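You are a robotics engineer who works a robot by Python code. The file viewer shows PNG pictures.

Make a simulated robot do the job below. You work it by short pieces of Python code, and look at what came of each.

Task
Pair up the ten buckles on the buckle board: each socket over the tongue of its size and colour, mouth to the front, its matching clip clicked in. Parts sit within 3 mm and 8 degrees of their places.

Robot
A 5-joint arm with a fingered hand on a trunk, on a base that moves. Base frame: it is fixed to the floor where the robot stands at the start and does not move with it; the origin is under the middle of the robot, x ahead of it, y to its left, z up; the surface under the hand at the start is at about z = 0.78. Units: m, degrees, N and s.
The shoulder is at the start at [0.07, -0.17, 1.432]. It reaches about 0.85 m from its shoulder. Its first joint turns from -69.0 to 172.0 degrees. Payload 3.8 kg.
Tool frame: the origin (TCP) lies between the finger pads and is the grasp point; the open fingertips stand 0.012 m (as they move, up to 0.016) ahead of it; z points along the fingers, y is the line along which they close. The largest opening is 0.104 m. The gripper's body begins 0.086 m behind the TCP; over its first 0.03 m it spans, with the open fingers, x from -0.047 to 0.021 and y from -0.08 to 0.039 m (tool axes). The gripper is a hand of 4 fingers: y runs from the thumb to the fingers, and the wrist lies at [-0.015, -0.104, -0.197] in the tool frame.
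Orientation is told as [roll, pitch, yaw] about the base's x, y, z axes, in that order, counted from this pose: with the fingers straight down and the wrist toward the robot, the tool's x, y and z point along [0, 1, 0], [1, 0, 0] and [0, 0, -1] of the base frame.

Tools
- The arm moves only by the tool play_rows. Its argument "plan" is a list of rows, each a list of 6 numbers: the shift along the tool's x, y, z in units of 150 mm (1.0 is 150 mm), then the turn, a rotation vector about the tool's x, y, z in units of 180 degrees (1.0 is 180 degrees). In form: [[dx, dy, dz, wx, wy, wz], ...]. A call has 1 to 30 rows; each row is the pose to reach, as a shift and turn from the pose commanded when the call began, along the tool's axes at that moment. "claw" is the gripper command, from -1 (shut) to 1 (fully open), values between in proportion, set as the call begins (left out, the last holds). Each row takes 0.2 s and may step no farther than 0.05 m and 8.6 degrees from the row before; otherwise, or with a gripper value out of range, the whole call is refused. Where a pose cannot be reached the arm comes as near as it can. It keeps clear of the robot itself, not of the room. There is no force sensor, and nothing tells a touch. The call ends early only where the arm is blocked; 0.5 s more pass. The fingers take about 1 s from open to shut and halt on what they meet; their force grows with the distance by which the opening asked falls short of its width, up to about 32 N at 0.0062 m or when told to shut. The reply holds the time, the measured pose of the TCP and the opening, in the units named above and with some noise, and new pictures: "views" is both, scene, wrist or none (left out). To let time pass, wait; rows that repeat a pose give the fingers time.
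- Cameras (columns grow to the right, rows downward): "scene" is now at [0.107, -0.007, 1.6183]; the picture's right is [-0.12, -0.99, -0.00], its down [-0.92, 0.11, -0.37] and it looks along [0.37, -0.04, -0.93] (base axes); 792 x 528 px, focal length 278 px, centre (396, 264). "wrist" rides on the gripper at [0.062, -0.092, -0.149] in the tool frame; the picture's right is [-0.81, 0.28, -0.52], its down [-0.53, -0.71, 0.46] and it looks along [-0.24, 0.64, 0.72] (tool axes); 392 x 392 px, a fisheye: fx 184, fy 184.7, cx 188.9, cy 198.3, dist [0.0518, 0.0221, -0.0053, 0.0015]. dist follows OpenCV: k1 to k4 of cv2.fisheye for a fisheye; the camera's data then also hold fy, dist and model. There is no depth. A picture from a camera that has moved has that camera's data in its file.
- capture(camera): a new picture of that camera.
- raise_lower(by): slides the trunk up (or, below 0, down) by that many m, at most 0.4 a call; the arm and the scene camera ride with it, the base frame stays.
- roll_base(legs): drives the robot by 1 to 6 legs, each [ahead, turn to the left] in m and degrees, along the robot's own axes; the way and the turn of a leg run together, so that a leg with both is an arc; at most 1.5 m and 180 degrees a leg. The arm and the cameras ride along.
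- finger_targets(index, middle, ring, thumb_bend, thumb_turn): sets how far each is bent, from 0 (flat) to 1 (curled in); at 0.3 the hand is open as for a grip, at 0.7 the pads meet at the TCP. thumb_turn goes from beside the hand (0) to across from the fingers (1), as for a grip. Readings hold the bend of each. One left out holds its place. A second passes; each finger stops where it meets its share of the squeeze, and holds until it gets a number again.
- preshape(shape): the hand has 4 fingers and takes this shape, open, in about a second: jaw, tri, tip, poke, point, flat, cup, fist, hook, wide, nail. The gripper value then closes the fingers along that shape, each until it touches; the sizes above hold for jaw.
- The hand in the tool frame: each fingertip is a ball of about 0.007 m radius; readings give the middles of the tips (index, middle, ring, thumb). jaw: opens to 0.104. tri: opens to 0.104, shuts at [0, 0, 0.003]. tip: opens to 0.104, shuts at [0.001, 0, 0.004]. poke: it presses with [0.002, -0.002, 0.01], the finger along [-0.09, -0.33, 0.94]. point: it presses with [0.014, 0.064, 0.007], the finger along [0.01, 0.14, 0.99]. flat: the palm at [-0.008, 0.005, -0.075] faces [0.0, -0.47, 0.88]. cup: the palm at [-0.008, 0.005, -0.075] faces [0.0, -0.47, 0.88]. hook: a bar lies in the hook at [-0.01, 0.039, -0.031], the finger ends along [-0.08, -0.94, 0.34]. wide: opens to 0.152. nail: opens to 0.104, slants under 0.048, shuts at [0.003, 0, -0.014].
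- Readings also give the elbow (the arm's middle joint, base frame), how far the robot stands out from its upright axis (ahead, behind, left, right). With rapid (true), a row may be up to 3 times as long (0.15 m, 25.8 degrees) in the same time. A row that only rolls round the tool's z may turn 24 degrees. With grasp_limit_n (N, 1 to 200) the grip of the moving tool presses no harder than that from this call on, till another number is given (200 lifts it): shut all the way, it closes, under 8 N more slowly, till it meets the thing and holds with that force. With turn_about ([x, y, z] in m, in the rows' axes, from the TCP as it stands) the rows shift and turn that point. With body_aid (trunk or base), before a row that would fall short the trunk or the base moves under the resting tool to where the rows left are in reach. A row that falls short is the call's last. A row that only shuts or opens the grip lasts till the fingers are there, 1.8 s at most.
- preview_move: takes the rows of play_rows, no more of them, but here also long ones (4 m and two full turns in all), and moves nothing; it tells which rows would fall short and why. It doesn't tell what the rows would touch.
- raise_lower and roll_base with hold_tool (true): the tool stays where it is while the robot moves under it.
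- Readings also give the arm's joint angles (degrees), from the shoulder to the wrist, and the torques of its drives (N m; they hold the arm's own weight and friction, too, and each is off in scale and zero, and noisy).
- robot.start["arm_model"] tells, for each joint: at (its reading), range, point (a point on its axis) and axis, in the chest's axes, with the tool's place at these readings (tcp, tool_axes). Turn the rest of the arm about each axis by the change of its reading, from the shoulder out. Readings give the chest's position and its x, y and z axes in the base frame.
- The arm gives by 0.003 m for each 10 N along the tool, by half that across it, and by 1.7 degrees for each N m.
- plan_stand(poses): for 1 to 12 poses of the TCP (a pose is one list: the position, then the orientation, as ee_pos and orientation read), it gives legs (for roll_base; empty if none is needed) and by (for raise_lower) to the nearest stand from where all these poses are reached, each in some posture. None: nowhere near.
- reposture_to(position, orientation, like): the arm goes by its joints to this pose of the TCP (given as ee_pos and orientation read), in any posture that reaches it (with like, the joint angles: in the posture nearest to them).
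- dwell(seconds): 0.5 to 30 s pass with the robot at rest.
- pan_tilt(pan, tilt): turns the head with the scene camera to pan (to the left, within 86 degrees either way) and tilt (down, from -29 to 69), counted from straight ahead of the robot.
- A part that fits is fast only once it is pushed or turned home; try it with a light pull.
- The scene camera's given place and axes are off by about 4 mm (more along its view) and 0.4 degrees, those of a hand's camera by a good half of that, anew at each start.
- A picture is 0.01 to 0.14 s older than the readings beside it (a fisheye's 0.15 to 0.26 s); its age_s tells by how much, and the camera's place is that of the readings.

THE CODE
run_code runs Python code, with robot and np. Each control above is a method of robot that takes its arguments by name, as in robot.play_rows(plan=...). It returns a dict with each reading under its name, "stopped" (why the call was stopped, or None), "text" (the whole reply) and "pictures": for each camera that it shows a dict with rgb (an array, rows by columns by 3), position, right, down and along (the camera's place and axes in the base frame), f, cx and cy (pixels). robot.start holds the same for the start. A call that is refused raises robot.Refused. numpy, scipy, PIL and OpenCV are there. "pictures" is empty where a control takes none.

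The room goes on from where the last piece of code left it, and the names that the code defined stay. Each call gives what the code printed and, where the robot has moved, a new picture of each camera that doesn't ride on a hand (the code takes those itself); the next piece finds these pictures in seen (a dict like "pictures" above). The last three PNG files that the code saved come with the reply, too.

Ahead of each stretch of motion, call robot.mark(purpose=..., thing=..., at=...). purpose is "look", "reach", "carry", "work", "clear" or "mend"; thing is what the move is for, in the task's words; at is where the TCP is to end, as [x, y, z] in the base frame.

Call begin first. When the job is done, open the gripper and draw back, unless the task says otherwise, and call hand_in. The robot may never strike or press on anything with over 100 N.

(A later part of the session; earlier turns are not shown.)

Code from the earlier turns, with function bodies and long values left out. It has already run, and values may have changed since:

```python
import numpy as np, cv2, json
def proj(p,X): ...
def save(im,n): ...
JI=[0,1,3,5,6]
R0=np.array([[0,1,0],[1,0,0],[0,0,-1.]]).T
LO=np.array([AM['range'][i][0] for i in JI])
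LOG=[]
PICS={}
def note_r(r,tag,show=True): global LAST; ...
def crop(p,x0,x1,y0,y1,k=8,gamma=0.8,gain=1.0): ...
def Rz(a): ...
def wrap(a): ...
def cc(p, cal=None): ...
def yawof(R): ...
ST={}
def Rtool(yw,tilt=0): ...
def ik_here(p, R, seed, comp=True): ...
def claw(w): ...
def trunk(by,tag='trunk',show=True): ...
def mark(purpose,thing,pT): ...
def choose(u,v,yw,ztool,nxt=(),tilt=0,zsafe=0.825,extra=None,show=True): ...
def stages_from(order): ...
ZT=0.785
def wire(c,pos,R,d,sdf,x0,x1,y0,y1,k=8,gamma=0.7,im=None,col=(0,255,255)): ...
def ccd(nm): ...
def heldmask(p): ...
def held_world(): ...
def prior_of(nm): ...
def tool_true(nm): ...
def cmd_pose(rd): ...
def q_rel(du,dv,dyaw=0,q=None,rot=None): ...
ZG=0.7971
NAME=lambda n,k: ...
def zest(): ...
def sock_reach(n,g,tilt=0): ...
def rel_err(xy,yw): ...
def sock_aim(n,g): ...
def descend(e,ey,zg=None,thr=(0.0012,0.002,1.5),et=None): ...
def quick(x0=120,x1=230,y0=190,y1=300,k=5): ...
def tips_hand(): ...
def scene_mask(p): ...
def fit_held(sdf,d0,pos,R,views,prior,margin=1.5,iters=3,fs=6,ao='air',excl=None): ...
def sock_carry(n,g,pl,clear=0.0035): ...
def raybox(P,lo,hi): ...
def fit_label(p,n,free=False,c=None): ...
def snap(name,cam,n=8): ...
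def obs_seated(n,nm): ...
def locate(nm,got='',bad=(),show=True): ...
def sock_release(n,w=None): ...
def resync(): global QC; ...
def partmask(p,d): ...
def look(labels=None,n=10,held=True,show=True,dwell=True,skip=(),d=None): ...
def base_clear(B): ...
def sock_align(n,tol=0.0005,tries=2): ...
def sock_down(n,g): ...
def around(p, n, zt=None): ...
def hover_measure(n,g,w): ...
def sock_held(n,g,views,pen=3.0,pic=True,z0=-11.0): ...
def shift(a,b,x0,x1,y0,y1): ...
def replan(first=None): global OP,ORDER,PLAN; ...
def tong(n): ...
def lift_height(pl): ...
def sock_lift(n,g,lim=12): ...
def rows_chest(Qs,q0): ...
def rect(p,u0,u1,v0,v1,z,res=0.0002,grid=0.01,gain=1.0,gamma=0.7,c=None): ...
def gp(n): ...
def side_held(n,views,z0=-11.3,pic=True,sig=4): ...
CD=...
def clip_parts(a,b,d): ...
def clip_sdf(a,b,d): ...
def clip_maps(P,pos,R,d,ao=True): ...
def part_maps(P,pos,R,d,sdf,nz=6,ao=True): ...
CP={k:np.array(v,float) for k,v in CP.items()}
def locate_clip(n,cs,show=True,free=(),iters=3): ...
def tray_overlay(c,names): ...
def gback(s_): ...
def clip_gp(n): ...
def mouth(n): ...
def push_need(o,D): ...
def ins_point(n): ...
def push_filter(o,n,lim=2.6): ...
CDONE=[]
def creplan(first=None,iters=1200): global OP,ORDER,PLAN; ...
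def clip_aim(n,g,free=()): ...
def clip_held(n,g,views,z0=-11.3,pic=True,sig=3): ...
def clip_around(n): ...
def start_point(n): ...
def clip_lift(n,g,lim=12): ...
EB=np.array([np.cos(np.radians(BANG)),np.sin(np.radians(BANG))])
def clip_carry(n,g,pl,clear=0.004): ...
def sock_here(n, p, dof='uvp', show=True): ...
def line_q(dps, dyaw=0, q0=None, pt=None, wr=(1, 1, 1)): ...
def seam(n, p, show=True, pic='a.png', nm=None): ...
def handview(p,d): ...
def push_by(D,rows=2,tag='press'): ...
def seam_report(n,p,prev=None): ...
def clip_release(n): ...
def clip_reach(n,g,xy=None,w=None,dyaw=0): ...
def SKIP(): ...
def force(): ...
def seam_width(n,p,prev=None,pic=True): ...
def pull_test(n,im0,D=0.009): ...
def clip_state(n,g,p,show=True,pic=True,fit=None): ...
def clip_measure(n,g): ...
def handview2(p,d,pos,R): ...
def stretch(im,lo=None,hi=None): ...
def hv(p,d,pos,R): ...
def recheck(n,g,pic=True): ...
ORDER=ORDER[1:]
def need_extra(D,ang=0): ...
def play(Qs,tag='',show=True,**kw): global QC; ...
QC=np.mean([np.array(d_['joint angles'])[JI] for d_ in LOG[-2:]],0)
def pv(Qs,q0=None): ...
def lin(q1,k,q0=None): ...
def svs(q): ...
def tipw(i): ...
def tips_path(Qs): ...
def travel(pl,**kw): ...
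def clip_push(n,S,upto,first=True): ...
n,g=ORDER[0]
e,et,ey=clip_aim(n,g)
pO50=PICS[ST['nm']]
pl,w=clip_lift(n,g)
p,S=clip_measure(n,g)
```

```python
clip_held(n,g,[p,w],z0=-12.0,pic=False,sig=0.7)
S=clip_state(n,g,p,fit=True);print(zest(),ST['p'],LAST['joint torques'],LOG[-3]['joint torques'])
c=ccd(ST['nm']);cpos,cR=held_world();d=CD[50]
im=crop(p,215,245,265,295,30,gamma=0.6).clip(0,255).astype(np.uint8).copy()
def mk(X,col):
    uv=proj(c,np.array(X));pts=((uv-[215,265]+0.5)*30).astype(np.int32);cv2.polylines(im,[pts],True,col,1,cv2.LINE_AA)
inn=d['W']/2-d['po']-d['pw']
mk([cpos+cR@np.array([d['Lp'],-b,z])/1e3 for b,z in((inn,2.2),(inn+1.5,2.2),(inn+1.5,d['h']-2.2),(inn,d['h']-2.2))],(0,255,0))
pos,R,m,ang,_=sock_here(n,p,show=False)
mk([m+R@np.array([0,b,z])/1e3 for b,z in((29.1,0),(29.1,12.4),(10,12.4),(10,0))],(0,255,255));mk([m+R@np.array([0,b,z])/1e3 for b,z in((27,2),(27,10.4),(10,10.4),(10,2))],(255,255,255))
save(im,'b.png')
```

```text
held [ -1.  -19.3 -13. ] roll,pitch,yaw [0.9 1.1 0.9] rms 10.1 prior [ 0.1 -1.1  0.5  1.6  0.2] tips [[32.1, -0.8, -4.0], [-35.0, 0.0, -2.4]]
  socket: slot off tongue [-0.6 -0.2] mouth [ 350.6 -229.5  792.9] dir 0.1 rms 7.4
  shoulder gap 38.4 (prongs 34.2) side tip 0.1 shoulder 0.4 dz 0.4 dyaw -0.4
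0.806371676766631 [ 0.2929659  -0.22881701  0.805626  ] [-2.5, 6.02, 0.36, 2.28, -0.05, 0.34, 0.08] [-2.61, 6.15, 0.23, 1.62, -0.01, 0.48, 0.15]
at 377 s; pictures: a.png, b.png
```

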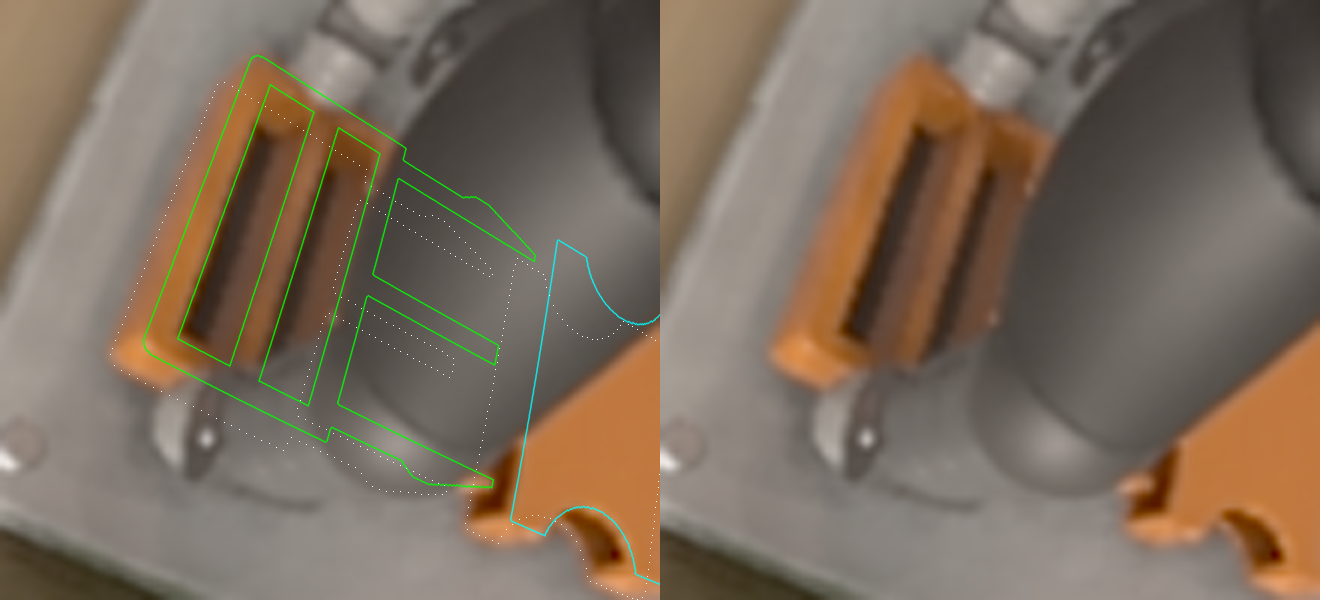

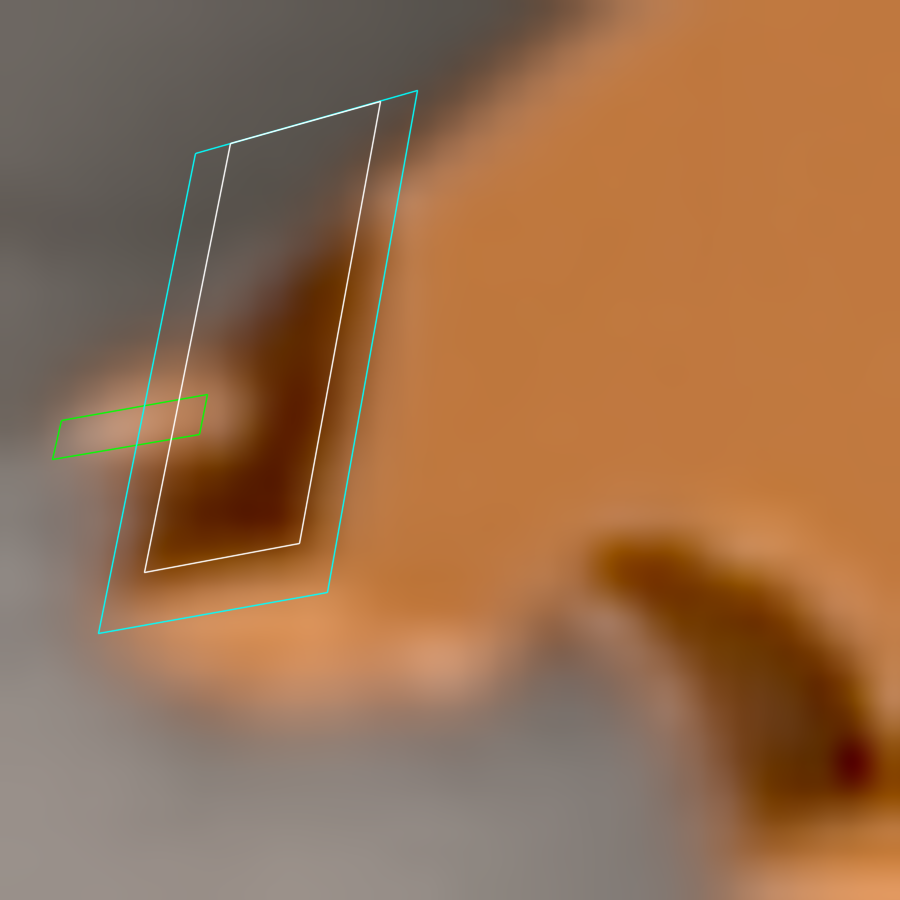

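```python
S['dz']=-0.0006;S['dyaw']=0
clip_push(n,S,S['gap']-CD[50]['Lp']/1e3+0.008);gap0=S['gap']-(S['gap']-CD[50]['Lp']/1e3+0.008)
p=look(d=CD[50]);p['mask']=heldmask(p);S=clip_state(n,g,p,fit=True);print(force())
```

```text
rot [-0.02  0.01  0.01] q [-57.5  57.6 103.   -5.6  49. ]
  force [ 0.7 -1.9  3.4] w 0.0511
W106 [] [] tcp [ 304.9 -228.9  805.4] yaw 89.56 -read [-0.  0. -0.] -cmd [-0.4 -0.1 -0.5]
  socket: slot off tongue [-0.  -0.7] mouth [ 351.2 -229.8  792.9] dir -0.1 rms 8.6
  shoulder gap 27.0 (prongs 34.2) side tip -0.1 shoulder 0.3 dz 0.5 dyaw -0.6
[-0.2 -1.3  1.4]
at 379 s; pictures: scene, a.png
```

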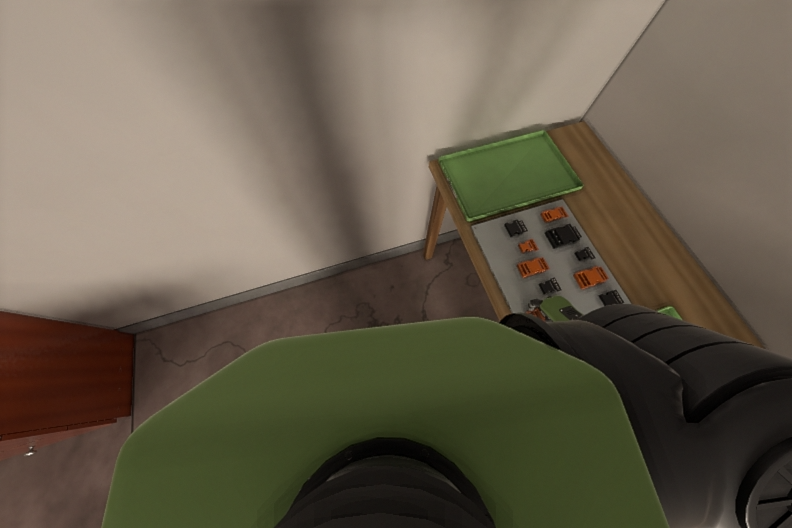

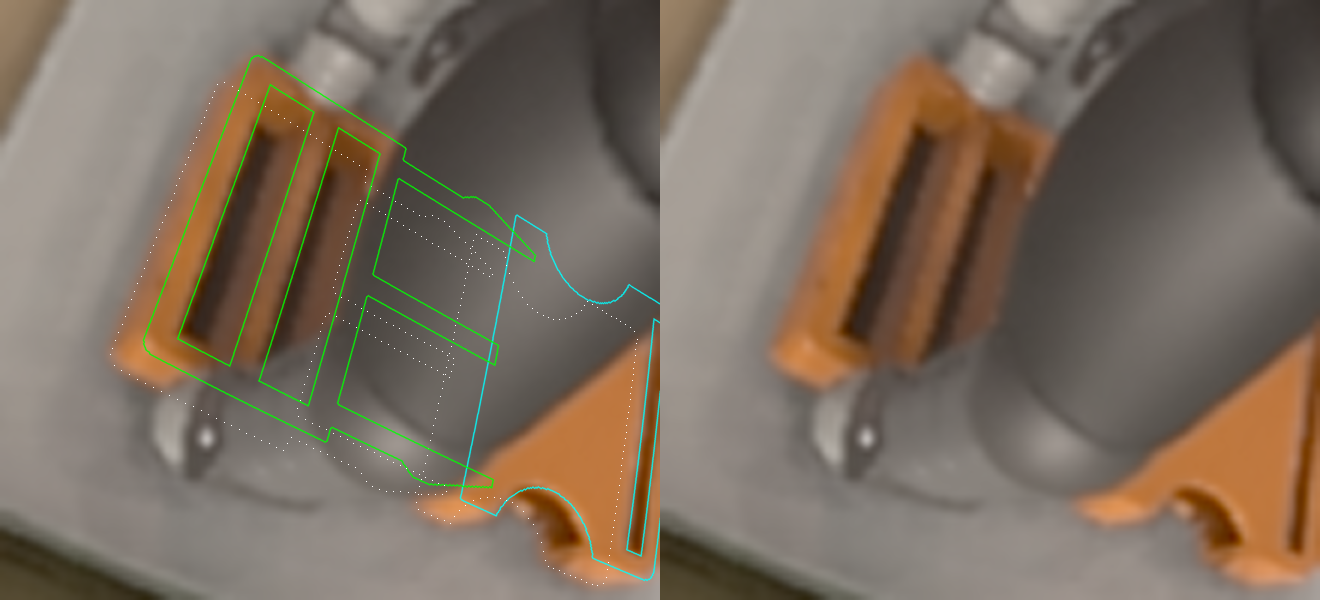

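```python
S.update(dz=0,side=0,dyaw=0,side0=0)
clip_push(n,S,S['gap']+0.0055,first=False)
def recheck(n,g,pic=True,fit=False):
    d=CD[int(n[1:])];p=look(d=d);p['mask']=heldmask(p);clip_held(n,g,[p],z0=-12.2,pic=False,sig=0.7);S=clip_state(n,g,p,pic=pic,fit=fit);print('  force',force());return p,S
p,S=recheck(n,g);pa=p
```

```text
rot [ 0.01 -0.01 -0.  ] q [-56.9  60.9  97.7  -0.6  52.3]
  force [ 8.9 -1.8  6.7] w 0.0514
W107 [] [] tcp [ 334.3 -226.8  807. ] yaw 89.67 -read [-0.  0.  0.] -cmd [-2.7  1.9  0.5]
held [ -2.5 -17.3 -12.9] roll,pitch,yaw [-1.4  0.9 -0.1] rms 11.9 prior [-0.3 -0.6 -0.7  1.2 -0. ] tips [[31.1, 0.7, -4.5], [-36.3, 2.1, -3.8]]
  shoulder gap -0.3 (prongs 34.2) side tip 0.3 shoulder -0.2 dz -1.1 dyaw 0.8
  force [ 8.8  1.5 -0.4]
at 381 s; pictures: scene, a.png
```

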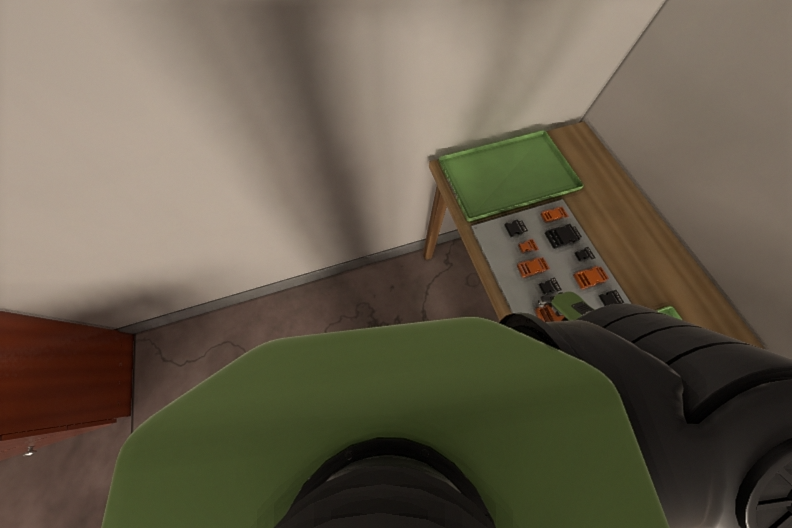

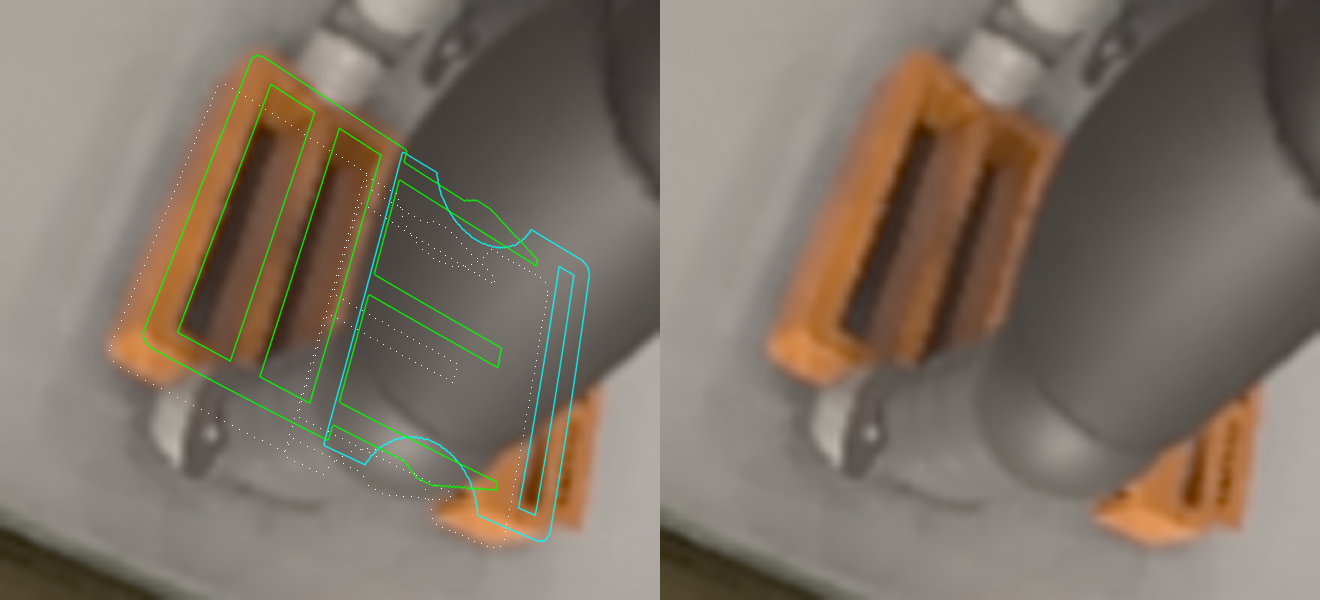

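```python
def pull(D):
    Qs=line_q([np.r_[-EB*x,0] for x in np.linspace(0,D,4)[1:]]);play(Qs,'pull',show=False)
pull(0.0115);p,S=recheck(n,g)
save(np.concatenate([crop(q,150,265,195,300,6,gamma=0.6) for q in (pa,p)],1),'b.png')
```

```text
W108 [] [] tcp [ 328.7 -228.2  804.1] yaw 89.40 -read [0. 0. 0.] -cmd [ 2.   0.7 -1.7]
held [ -1.3 -21.9 -12.9] roll,pitch,yaw [-0.5  0.6  1. ] rms 8.6 prior [ 0.3 -0.7 -0.2  0.9  0.3] tips [[31.9, -1.5, -4.2], [-34.5, -1.1, -3.5]]
  shoulder gap 0.7 (prongs 34.2) side tip 0.2 shoulder 0.2 dz 1.7 dyaw -0.0
  force [-3.  -1.   2.1]
at 383 s; pictures: scene, a.png, b.png
```

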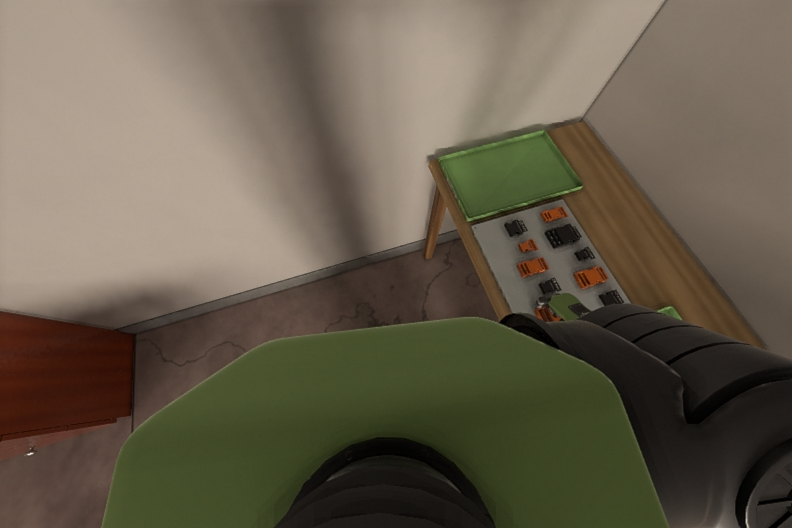

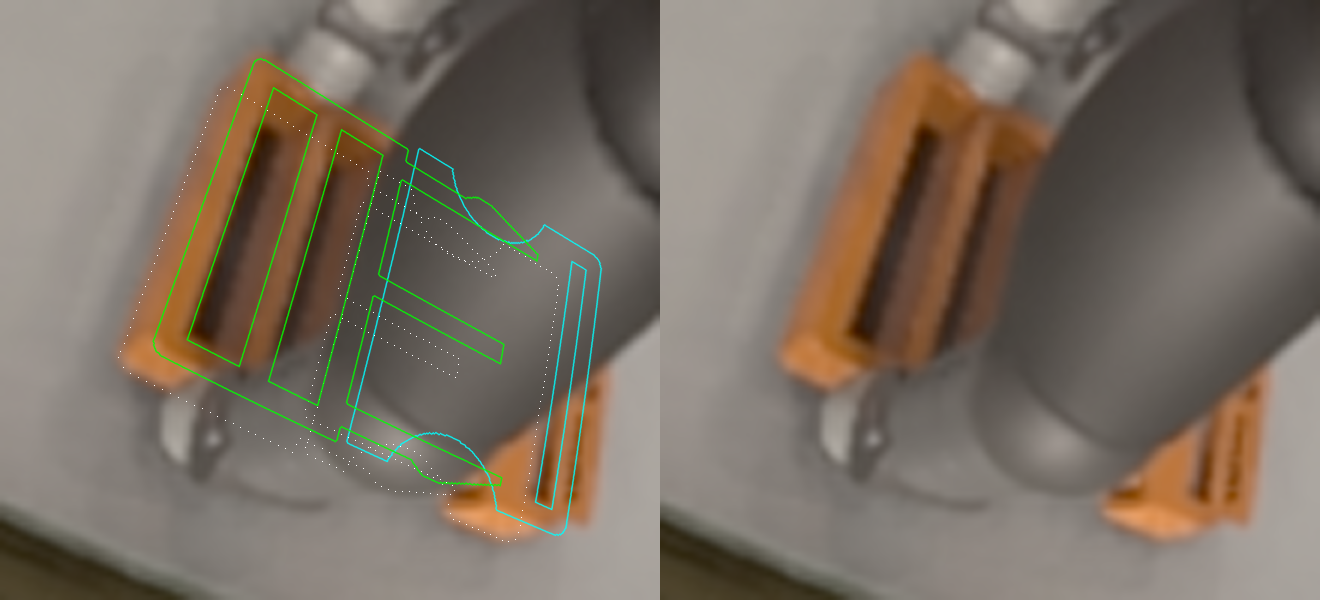

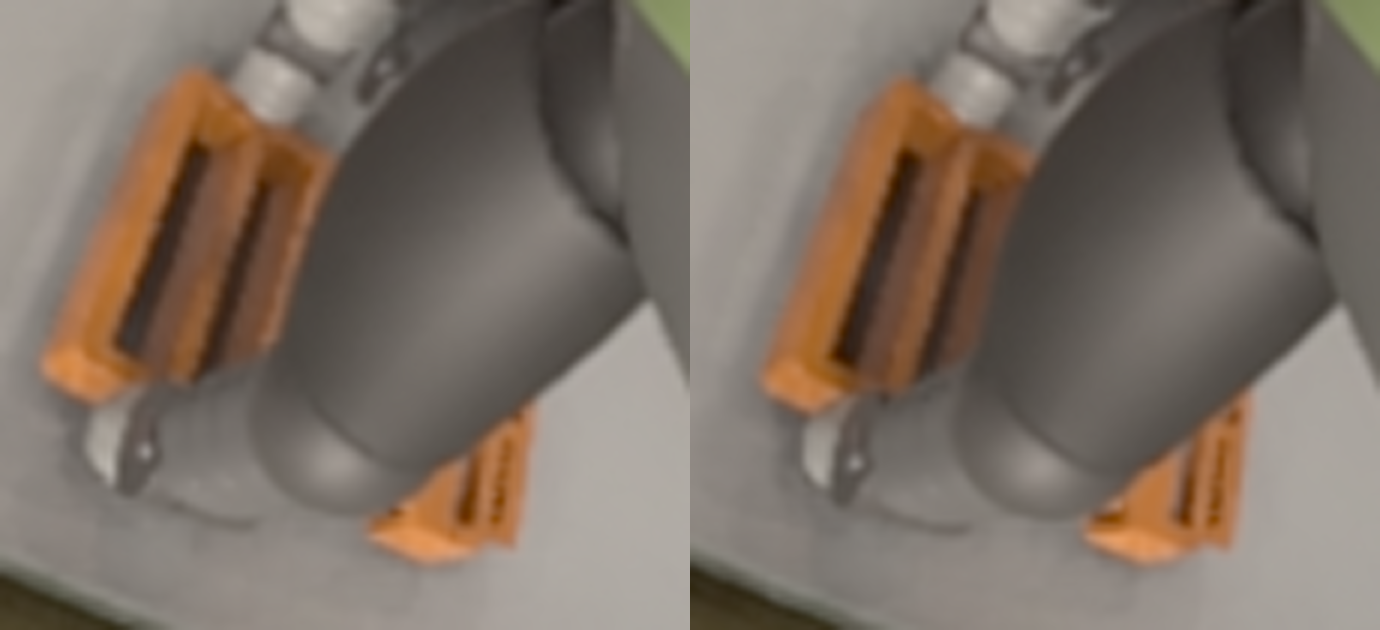

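```python
clip_release(n)
ims=[]
for k,z in (('W73',ZT),('W73',0.803),('W81',ZT),('W88',ZT)):
    ims.append(rect(None,0.32,0.40,-0.585,-0.495,z,c=cc(PICS[k]),res=0.0002,gamma=0.6))
save(np.concatenate([np.concatenate(ims[:2],1),np.concatenate(ims[2:],1)],0),'a.png')
print(CP['B25'],CD[25])
```

```text
open 0.0646
[ 0.36072826 -0.52724235 -6.39551847] {'Lb': 24.25, 'Lp': 22.45, 'W': 33.2, 'h': 9.9, 'bar': 5.0, 'side': 4.2, 'pw': 3.7, 'po': 2.7, 't': 2.2, 's0': 24.25, 'L': 46.7}
at 384 s; pictures: scene, a.png
```

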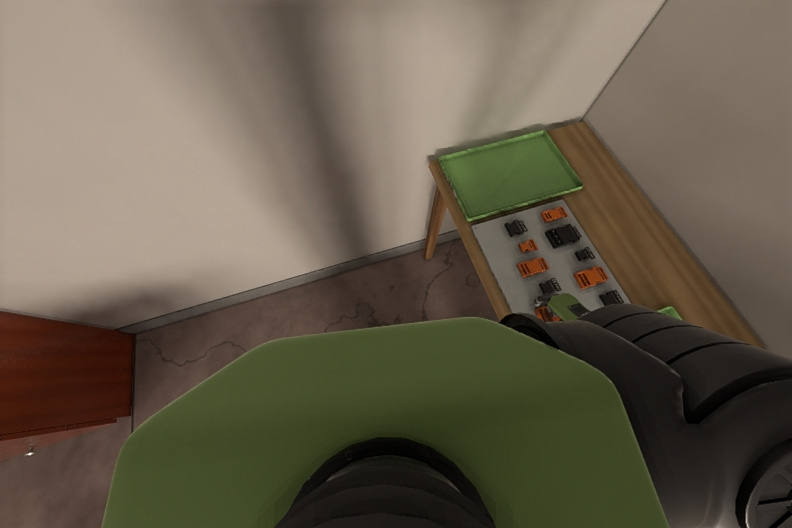

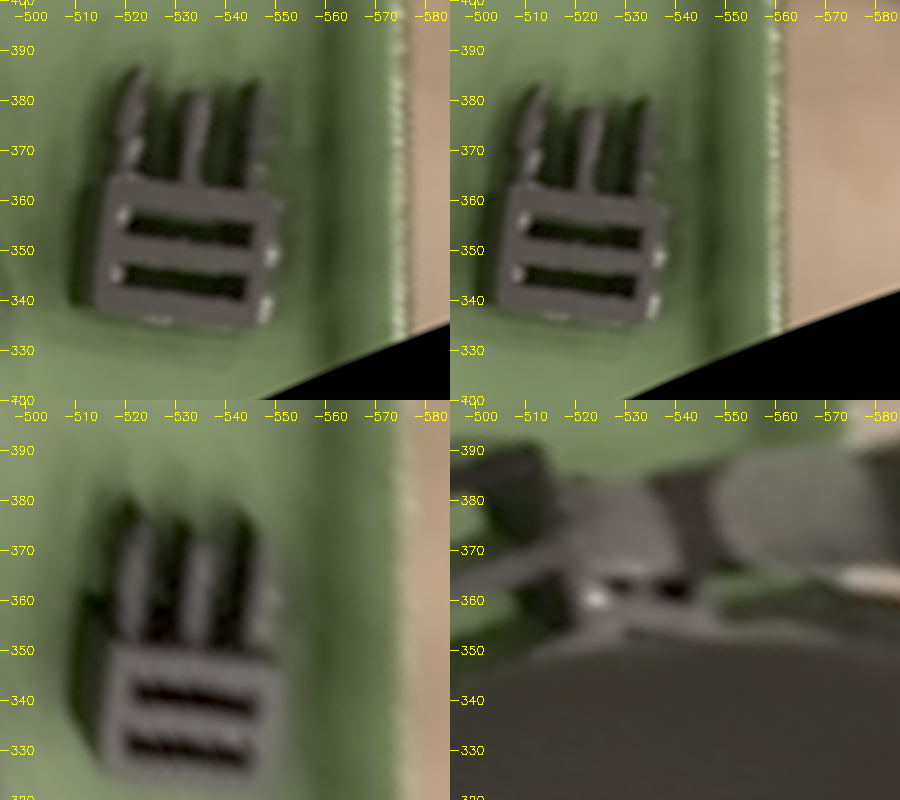

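```python
ORDER=ORDER[1:];n,g=ORDER[0];print(ORDER)
yw=CP[n][2]+g;ty=np.array([np.cos(np.radians(yw)),np.sin(np.radians(yw))]);wO=(CD[25]['W']+12)/1e3
touch=clip_gp(n)-ty*0.008;xy=touch+ty*(wO/2+0.0075);print(touch,xy)
pl=choose(*xy,yw,0.805,stages_from(ORDER)[1:6],extra=need_extra(0.02,90))
ib=np.array([-wO/2-0.0075,0,-0.003])
b_=ST['base'].copy();ST['base']=pl['base'];Qs=line_q([[0,0.01,0],[0,0.02,0]],q0=pl['q'],pt=ib);print(line_q.rot,Qs.round(1))
q_,dz_=q_rel(0,-0.004,0,q=pl['q']);print(q_.round(1),dz_);ST['base']=b_
```

```text
[('B25', 90), ('B32', 270), ('B38', 90), ('B20', 270), ('O20', 270)]
[ 0.34778758 -0.53384194] [ 0.35114046 -0.50392926]
legs [[-0.09, -15.0]] base first; base [-0.147 -0.436 64.039] q [-61.  63.  84.  19.  47.] zc 1.359 lift 0.039 rows 4 low 0.825 wall 0.247 dz [ 0.36 -0.16  0.12  0.11  0.1 ]
[ 0.70748352 -1.24787859 -0.6892259 ] [[-59.8  63.   85.   17.5  46.6]
 [-59.   62.6  86.2  15.8  46.4]]
[-60.7  62.9  83.1  20.   46.4] -0.0009705209900051637
at 384 s; pictures: none, as the robot has not moved
```

```python
by=lift_height(pl);mark('clear',NAME(CDONE[-1],'clip'),ST['p']+[0,0,by]);trunk(by,show=False)
pS=look(held=False,dwell=False,labels=[]);save(crop(pS,120,260,185,315,7,gamma=0.6),'b.png')
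mark('reach',NAME(n,'clip'),[*xy,0.805])
travel(pl,claw=claw(wO),show=False);print('  tcp',(ST['p']*1e3).round(1),'base',ST['base'].round(3))
e,et,ey=clip_aim(n,g);print((np.array(LAST['fingertips'])[[0,3]]*1e3).round(1))
print('index',tipw(0),'thumb',tipw(3),'want',clip_gp(n)-ty*0.008)
```

```text
W109 [] [] tcp [ 326.6 -229.8  844. ] yaw 89.45 -read [-0.  0. -0.] -cmd [ 0.1 -1.  -1.1]
  landed off [-0.3 -0.6 -0.1]
  tcp [ 351.5 -503.4  839.1] base [-0.147 -0.435 63.888]
B25 shoulder [ 360.1 -526.6   -4.6] rms 6.5 {}
  to go: table [ -3.3 -22.5] tool [  0.7 -22.7] yaw 2.0
[[  0.1  29.3   4.2]
 [  0.2 -29.9   2.8]]
index [ 0.35452118 -0.47404486  0.83481448] thumb [ 0.34763643 -0.53284587  0.83609967] want [ 0.34709734 -0.53357813]
at 388 s; pictures: scene, b.png, a.png
```

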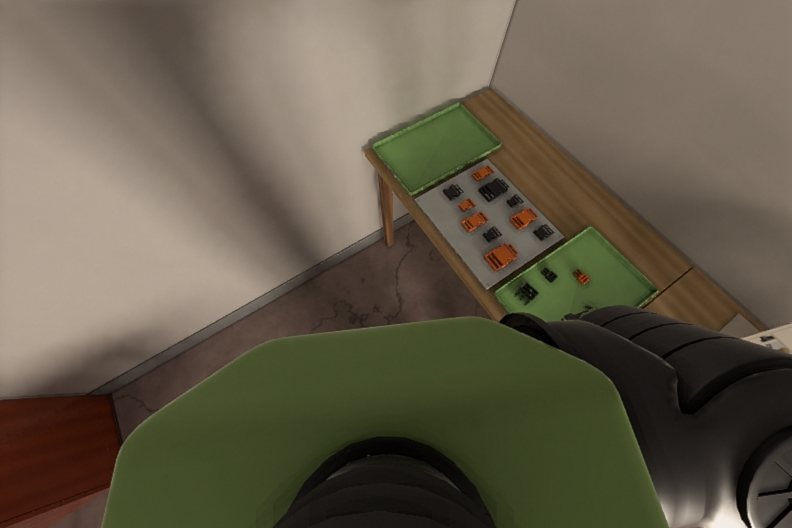

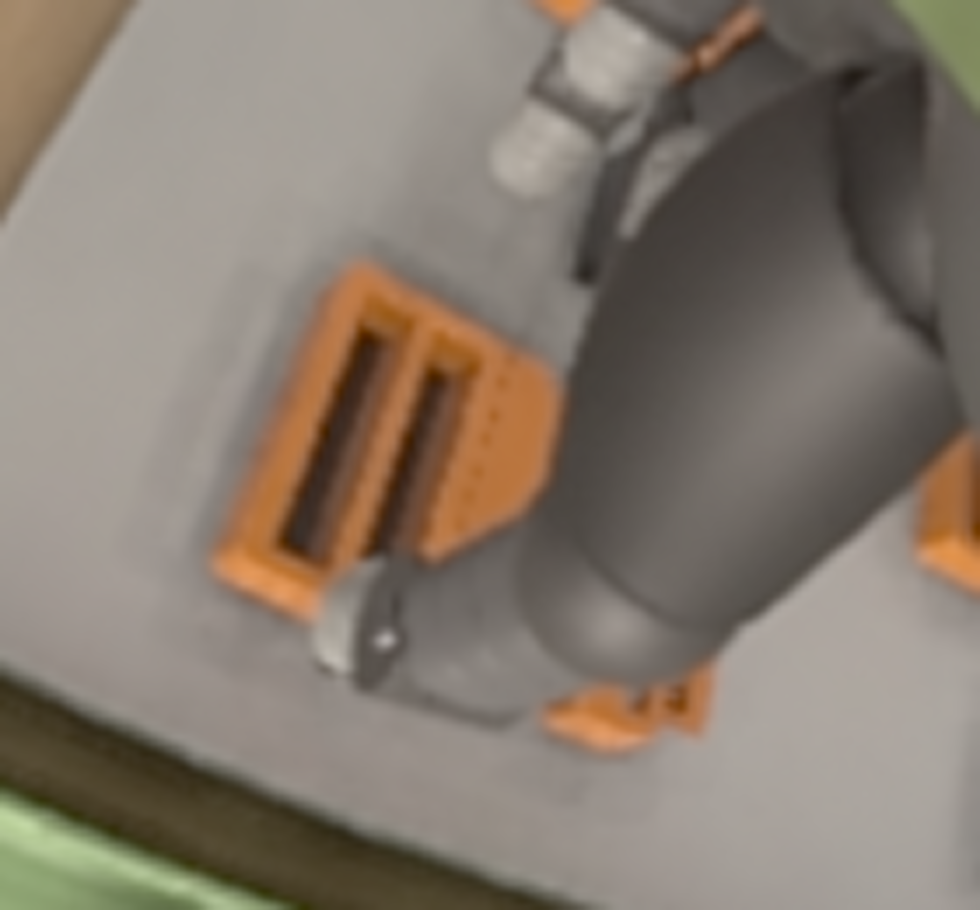

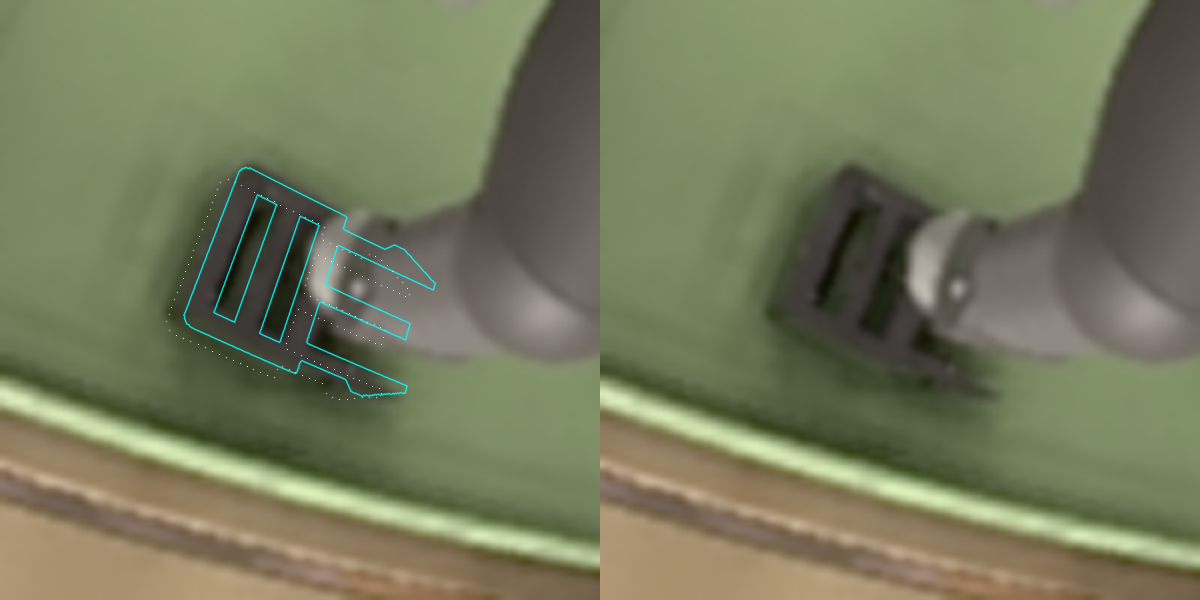

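```python
ib=R0@np.array(LAST['fingertips'][3]);zi=zest()+(tipw(3)-ST['p'])[2];print(zest(),zi)
force.t0=np.array(LAST['joint torques'])[JI]
trunk(0.8010-zi)
print(force(),tipw(3),tipw(0),(np.array(LAST['fingertips'])[[0,3]]*1e3).round(1).tolist())
Qs=line_q([[0,x,0] for x in (0.002,0.006,0.0105,0.015,0.019,0.021)],pt=ib);print(line_q.rot.round(1),Qs[-1].round(1),pv(Qs))
mark('work',NAME(n,'clip'),ST['p']+[0,0.021,0])
play(Qs,'slide');print(force(),tipw(0),tipw(3))
CP[n]=CP[n]+[0,0.02,0]
p=look([],held=False,show=False);c=cc(p);locate_clip(n,[c]);u,v,ph=CP[n]
uv=proj(c,np.array([u,v,ZT])).round().astype(int);bx=(uv[0]-45,uv[0]+35,uv[1]-40,uv[1]+40);save(np.concatenate([wire(c,np.array([u,v,ZT]),Rz(ph),CD[25],clip_sdf,*bx,8,gamma=0.5),crop(p,*bx,8,gamma=0.5)],1),'a.png')
```

```text
0.8392568740004929 0.836399057860191
trunk -0.0354 t 389.4 w 0.0464 dq [-0.3  0.5  0.3 -0.3  0.7] tq [-3.59, 4.94, -0.49, -0.49, -0.03] 
  tcp [ 351.2 -502.9  805.4] yaw 83.46 tilt [ 0.3  -0.36] | base [-147.8 -435.2   63.9] zc 1358.2 | err [0.5 0.3 0.2] [-0.26  0.37 -0.12]
[  0.2   0.9 -11.4] [ 0.34727996 -0.53543743  0.80225897] [ 0.35444383 -0.47375893  0.80096601] [[0.1, 29.3, 4.2], [0.2, -32.8, 3.3]]
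[ 0.8 -1.3 -0.7] [-58.9  62.8  86.5  15.4  46.5] every row is in reach
slide t 391.2 w 0.0428 dq [-0.5  0.5  0.5 -0.4  0.3] tq [-2.2, 6.15, 0.5, 0.09, 0.05]
  tcp [ 350.3 -482.5  805.4] yaw 83.05 tilt [-1.09  0.33] | base [-147.1 -435.7   63.9] zc 1357.9 | err [-1.1 -0.1  0.3] [-0.52  0.22  0.18]
[ 0.7  3.1 -7.2] [ 0.35386298 -0.45342837  0.80134601] [ 0.34703533 -0.50741282  0.80363122]
B25 shoulder [ 357.8 -499.8   -8.2] rms 7.9 {}
at 392 s; pictures: scene, a.png
```

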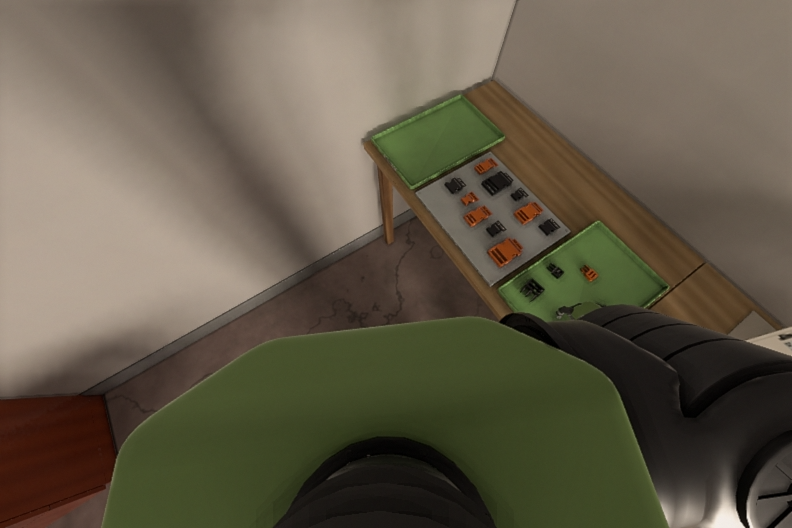

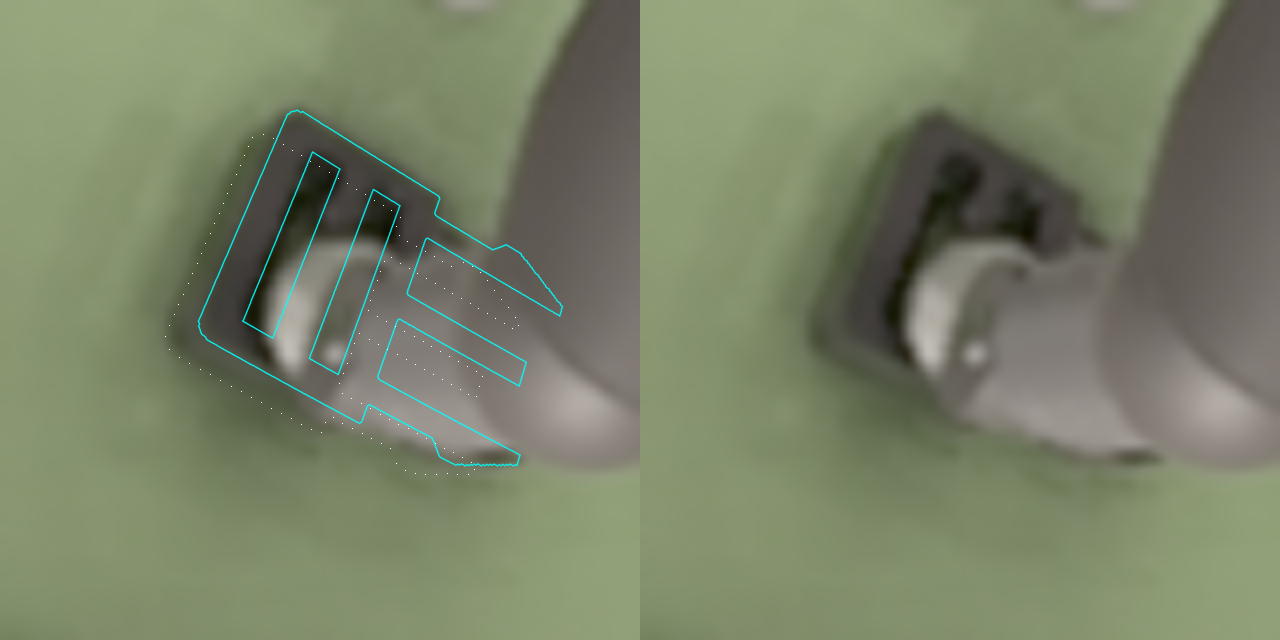

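```python
qg,zg=ik_here(clip_gp(n)+[0,-0.001],Rtool(ph+g),QC,comp=False);print(zg,clip_gp(n),ST['p'])
dyw=wrap(ph+g-yawof(ST['R']));dd=clip_gp(n)+[0,-0.001]-ST['p'][:2]
Qa=line_q([[*(dd*f),z] for f,z in ((0.03,0.0045),(0.35,0.006),(0.72,0.0055),(0.95,0.002))],dyaw=[0,0.3*dyw,0.65*dyw,0.9*dyw],pt=ib)
Qs=np.vstack([Qa,qg]);print(Qs.round(1),(tips_path(Qs)*1e3).round(1).reshape(-1,6),pv(Qs));assert pv(Qs).startswith('every')
assert tips_path(Qs)[:,:,2].min()>0.794
mark('reach',NAME(n,'clip'),[*clip_gp(n),ZG]);play(Qs,'hop')
e,et,ey=clip_aim(n,g);print((np.array(LAST['fingertips'])[[0,3]]*1e3).round(1))
```

```text
0.801212046481088 [ 0.34579882 -0.49806463] [ 0.35000618 -0.48163218  0.80565863]
[[-60.   64.5  86.9  15.8  48.1]
 [-60.9  65.3  86.6  16.7  49.1]
 [-61.5  65.3  85.9  17.7  49.5]
 [-61.1  64.1  85.3  17.8  48.6]
 [-60.1  62.1  85.   17.1  47.1]] [[ 354.2 -453.3  805.3  347.4 -508.1  807.1]
 [ 352.7 -458.9  806.1  346.1 -513.7  808.6]
 [ 351.3 -465.4  805.3  344.5 -520.1  808.1]
 [ 350.9 -469.4  802.   343.6 -524.1  804.6]
 [ 349.9 -470.1  797.   341.5 -524.6  799. ]] every row is in reach
hop t 393.5 w 0.0458 dq [ 0.1 -0.3 -0.1  0.1 -0.3] tq [-2.72, 6.65, 0.21, 0.27, 0.14]
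  tcp [ 346.1 -499.8  800.1] yaw 81.80 tilt [-0.05  0.09] | base [-146.2 -435.4   63.9] zc 1358.0 | err [-0.3 -0.4 -0.6] [ 0.07 -0.11  0.02]
B25 shoulder [ 359.1 -506.9   -2.6] rms 2.4 {}
  to go: table [ 0.9 -6.7] tool [-1.9 -6.5] yaw 5.6
[[  0.1  29.3   4.2]
 [ -0.2 -29.3   3.2]]
at 394 s; pictures: scene, a.png
```

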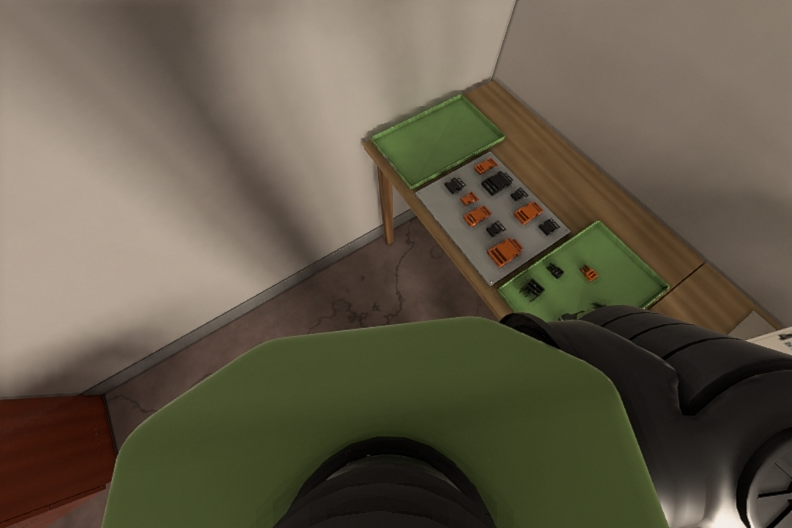

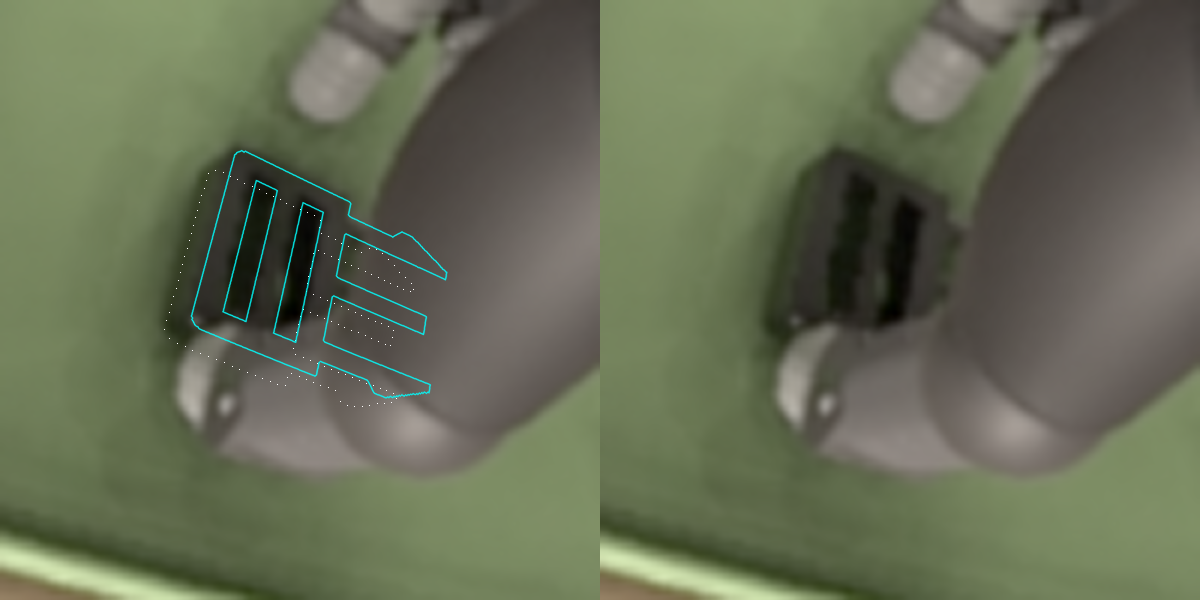

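```python
q,dz=q_rel(e[0],e[1],ey);print(q.round(1),dz,(tips_path(lin(q,2))*1e3).round(1).reshape(-1,6))
assert ST['p'][2]+dz>0.7965 and (q>LO+1.5).all()
z_=ST['p'][2]+0.0004+dz;play(lin(q,2),'nudge');z_=(z_+ST['p'][2])/2
if abs(ZG-z_)>0.0006: trunk(ZG-z_)
assert clip_around(n)<0.003
pl,w=clip_lift(n,g);clip_held(n,g,[w],z0=-11.8,sig=1.5)
```

```text
[-62.1  64.8  84.   21.5  44.8] 0.007944737450792161 [[ 349.5 -473.7  800.6  344.3 -532.   801.6]
 [ 348.5 -476.8  804.6  346.2 -535.4  805.6]]
nudge t 394.8 w 0.0458 dq [ 0.2 -0.4 -0.2  0.  -0.3] tq [-2.87, 6.0, -0.18, 0.51, 0.11]
  tcp [ 347.3 -505.7  808.3] yaw 87.36 tilt [-0.03  0.19] | base [-146.5 -435.5   63.9] zc 1358.0 | err [ 0.1  0.3 -0.5] [ 0.17 -0.08 -0.07]
trunk -0.0114 t 395.6 w 0.0458 dq [ 0.2 -0.5 -0.3  0.1 -0.3] tq [-2.55, 6.28, -0.1, 0.27, 0.08] 
  tcp [ 346.1 -506.3  797.3] yaw 87.19 tilt [0.04 0.15] | base [-146.7 -435.4   63.9] zc 1347.3 | err [-1.1 -0.2 -0.8] [ 0.14 -0.   -0.24]
  between fingers [0.1 0.8] rms 3.1
legs [[0.165, 17.5]] base first; base [-0.097 -0.279 81.389] q [-57.  56.  98.  -1.  49.] zc 1.365 lift 0.053 rows 4 low 0.826 wall 0.369 dz [0.59 0.08 0.11 0.21 0.11]
w 0.0286
held [ -0.6 -11.6 -11.6] roll,pitch,yaw [-0.6 -0.4  0.2] rms 3.6 prior [-0.1  0.2 -0.3 -0.2  0.1] tips [[19.6, -0.1, -4.0], [-21.1, 0.2, -2.9]]
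at 399 s; pictures: scene, a.png
```

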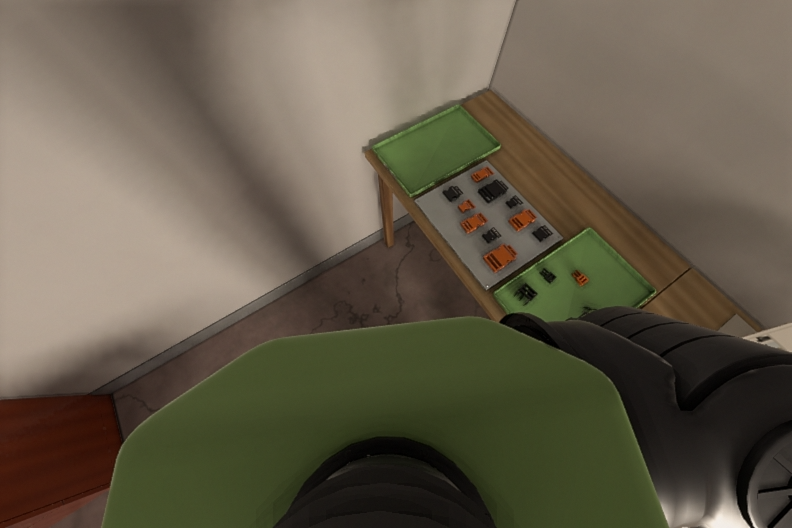

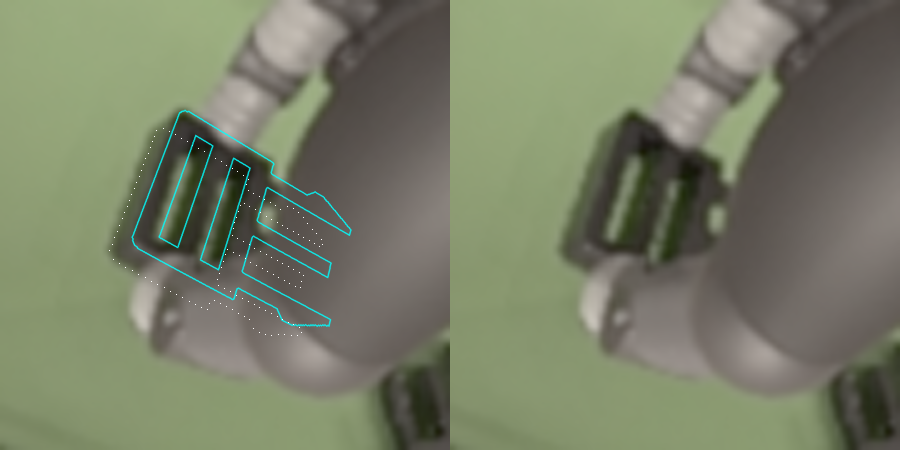

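```python
def clip_measure(n,g,extra=()):
    d=CD[int(n[1:])];p=look(d=d);p['mask']=heldmask(p);clip_held(n,g,[p,*extra],z0=-11.9,pic=False,sig=3 if g==270 else 1);S=clip_state(n,g,p);return p,S
clip_carry(n,g,pl,clear=0.0015)
p,S=clip_measure(n,g);save(crop(p,100,300,150,350,5,gamma=0.6),'b.png');print(zest())
```

```text
landed off [-0.4 -6.9 -0.3]
aim [ 323.6 -153.7] tcp [ 323.8 -152.9  806. ] q [-57.1  56.  101.7  -5.1  48.6] w 0.0286
W114 [] [] tcp [ 324.1 -152.7  806.1] yaw 89.95 -read [ 0. -0.  0.] -cmd [ 0.4  0.  -1.9]
held [ -0.4 -11.8 -11.8] roll,pitch,yaw [-0.  -0.   0.4] rms 2.7 prior [-0.2  0.1 -0.  -0.   0.1] tips [[19.6, -0.1, -4.0], [-21.1, 0.2, -2.9]]
  shoulder gap 26.7 (prongs 22.4) side tip -1.2 shoulder -1.2 dz -1.4 dyaw 0.0
0.8066740953198686
at 404 s; pictures: scene, a.png, b.png
```

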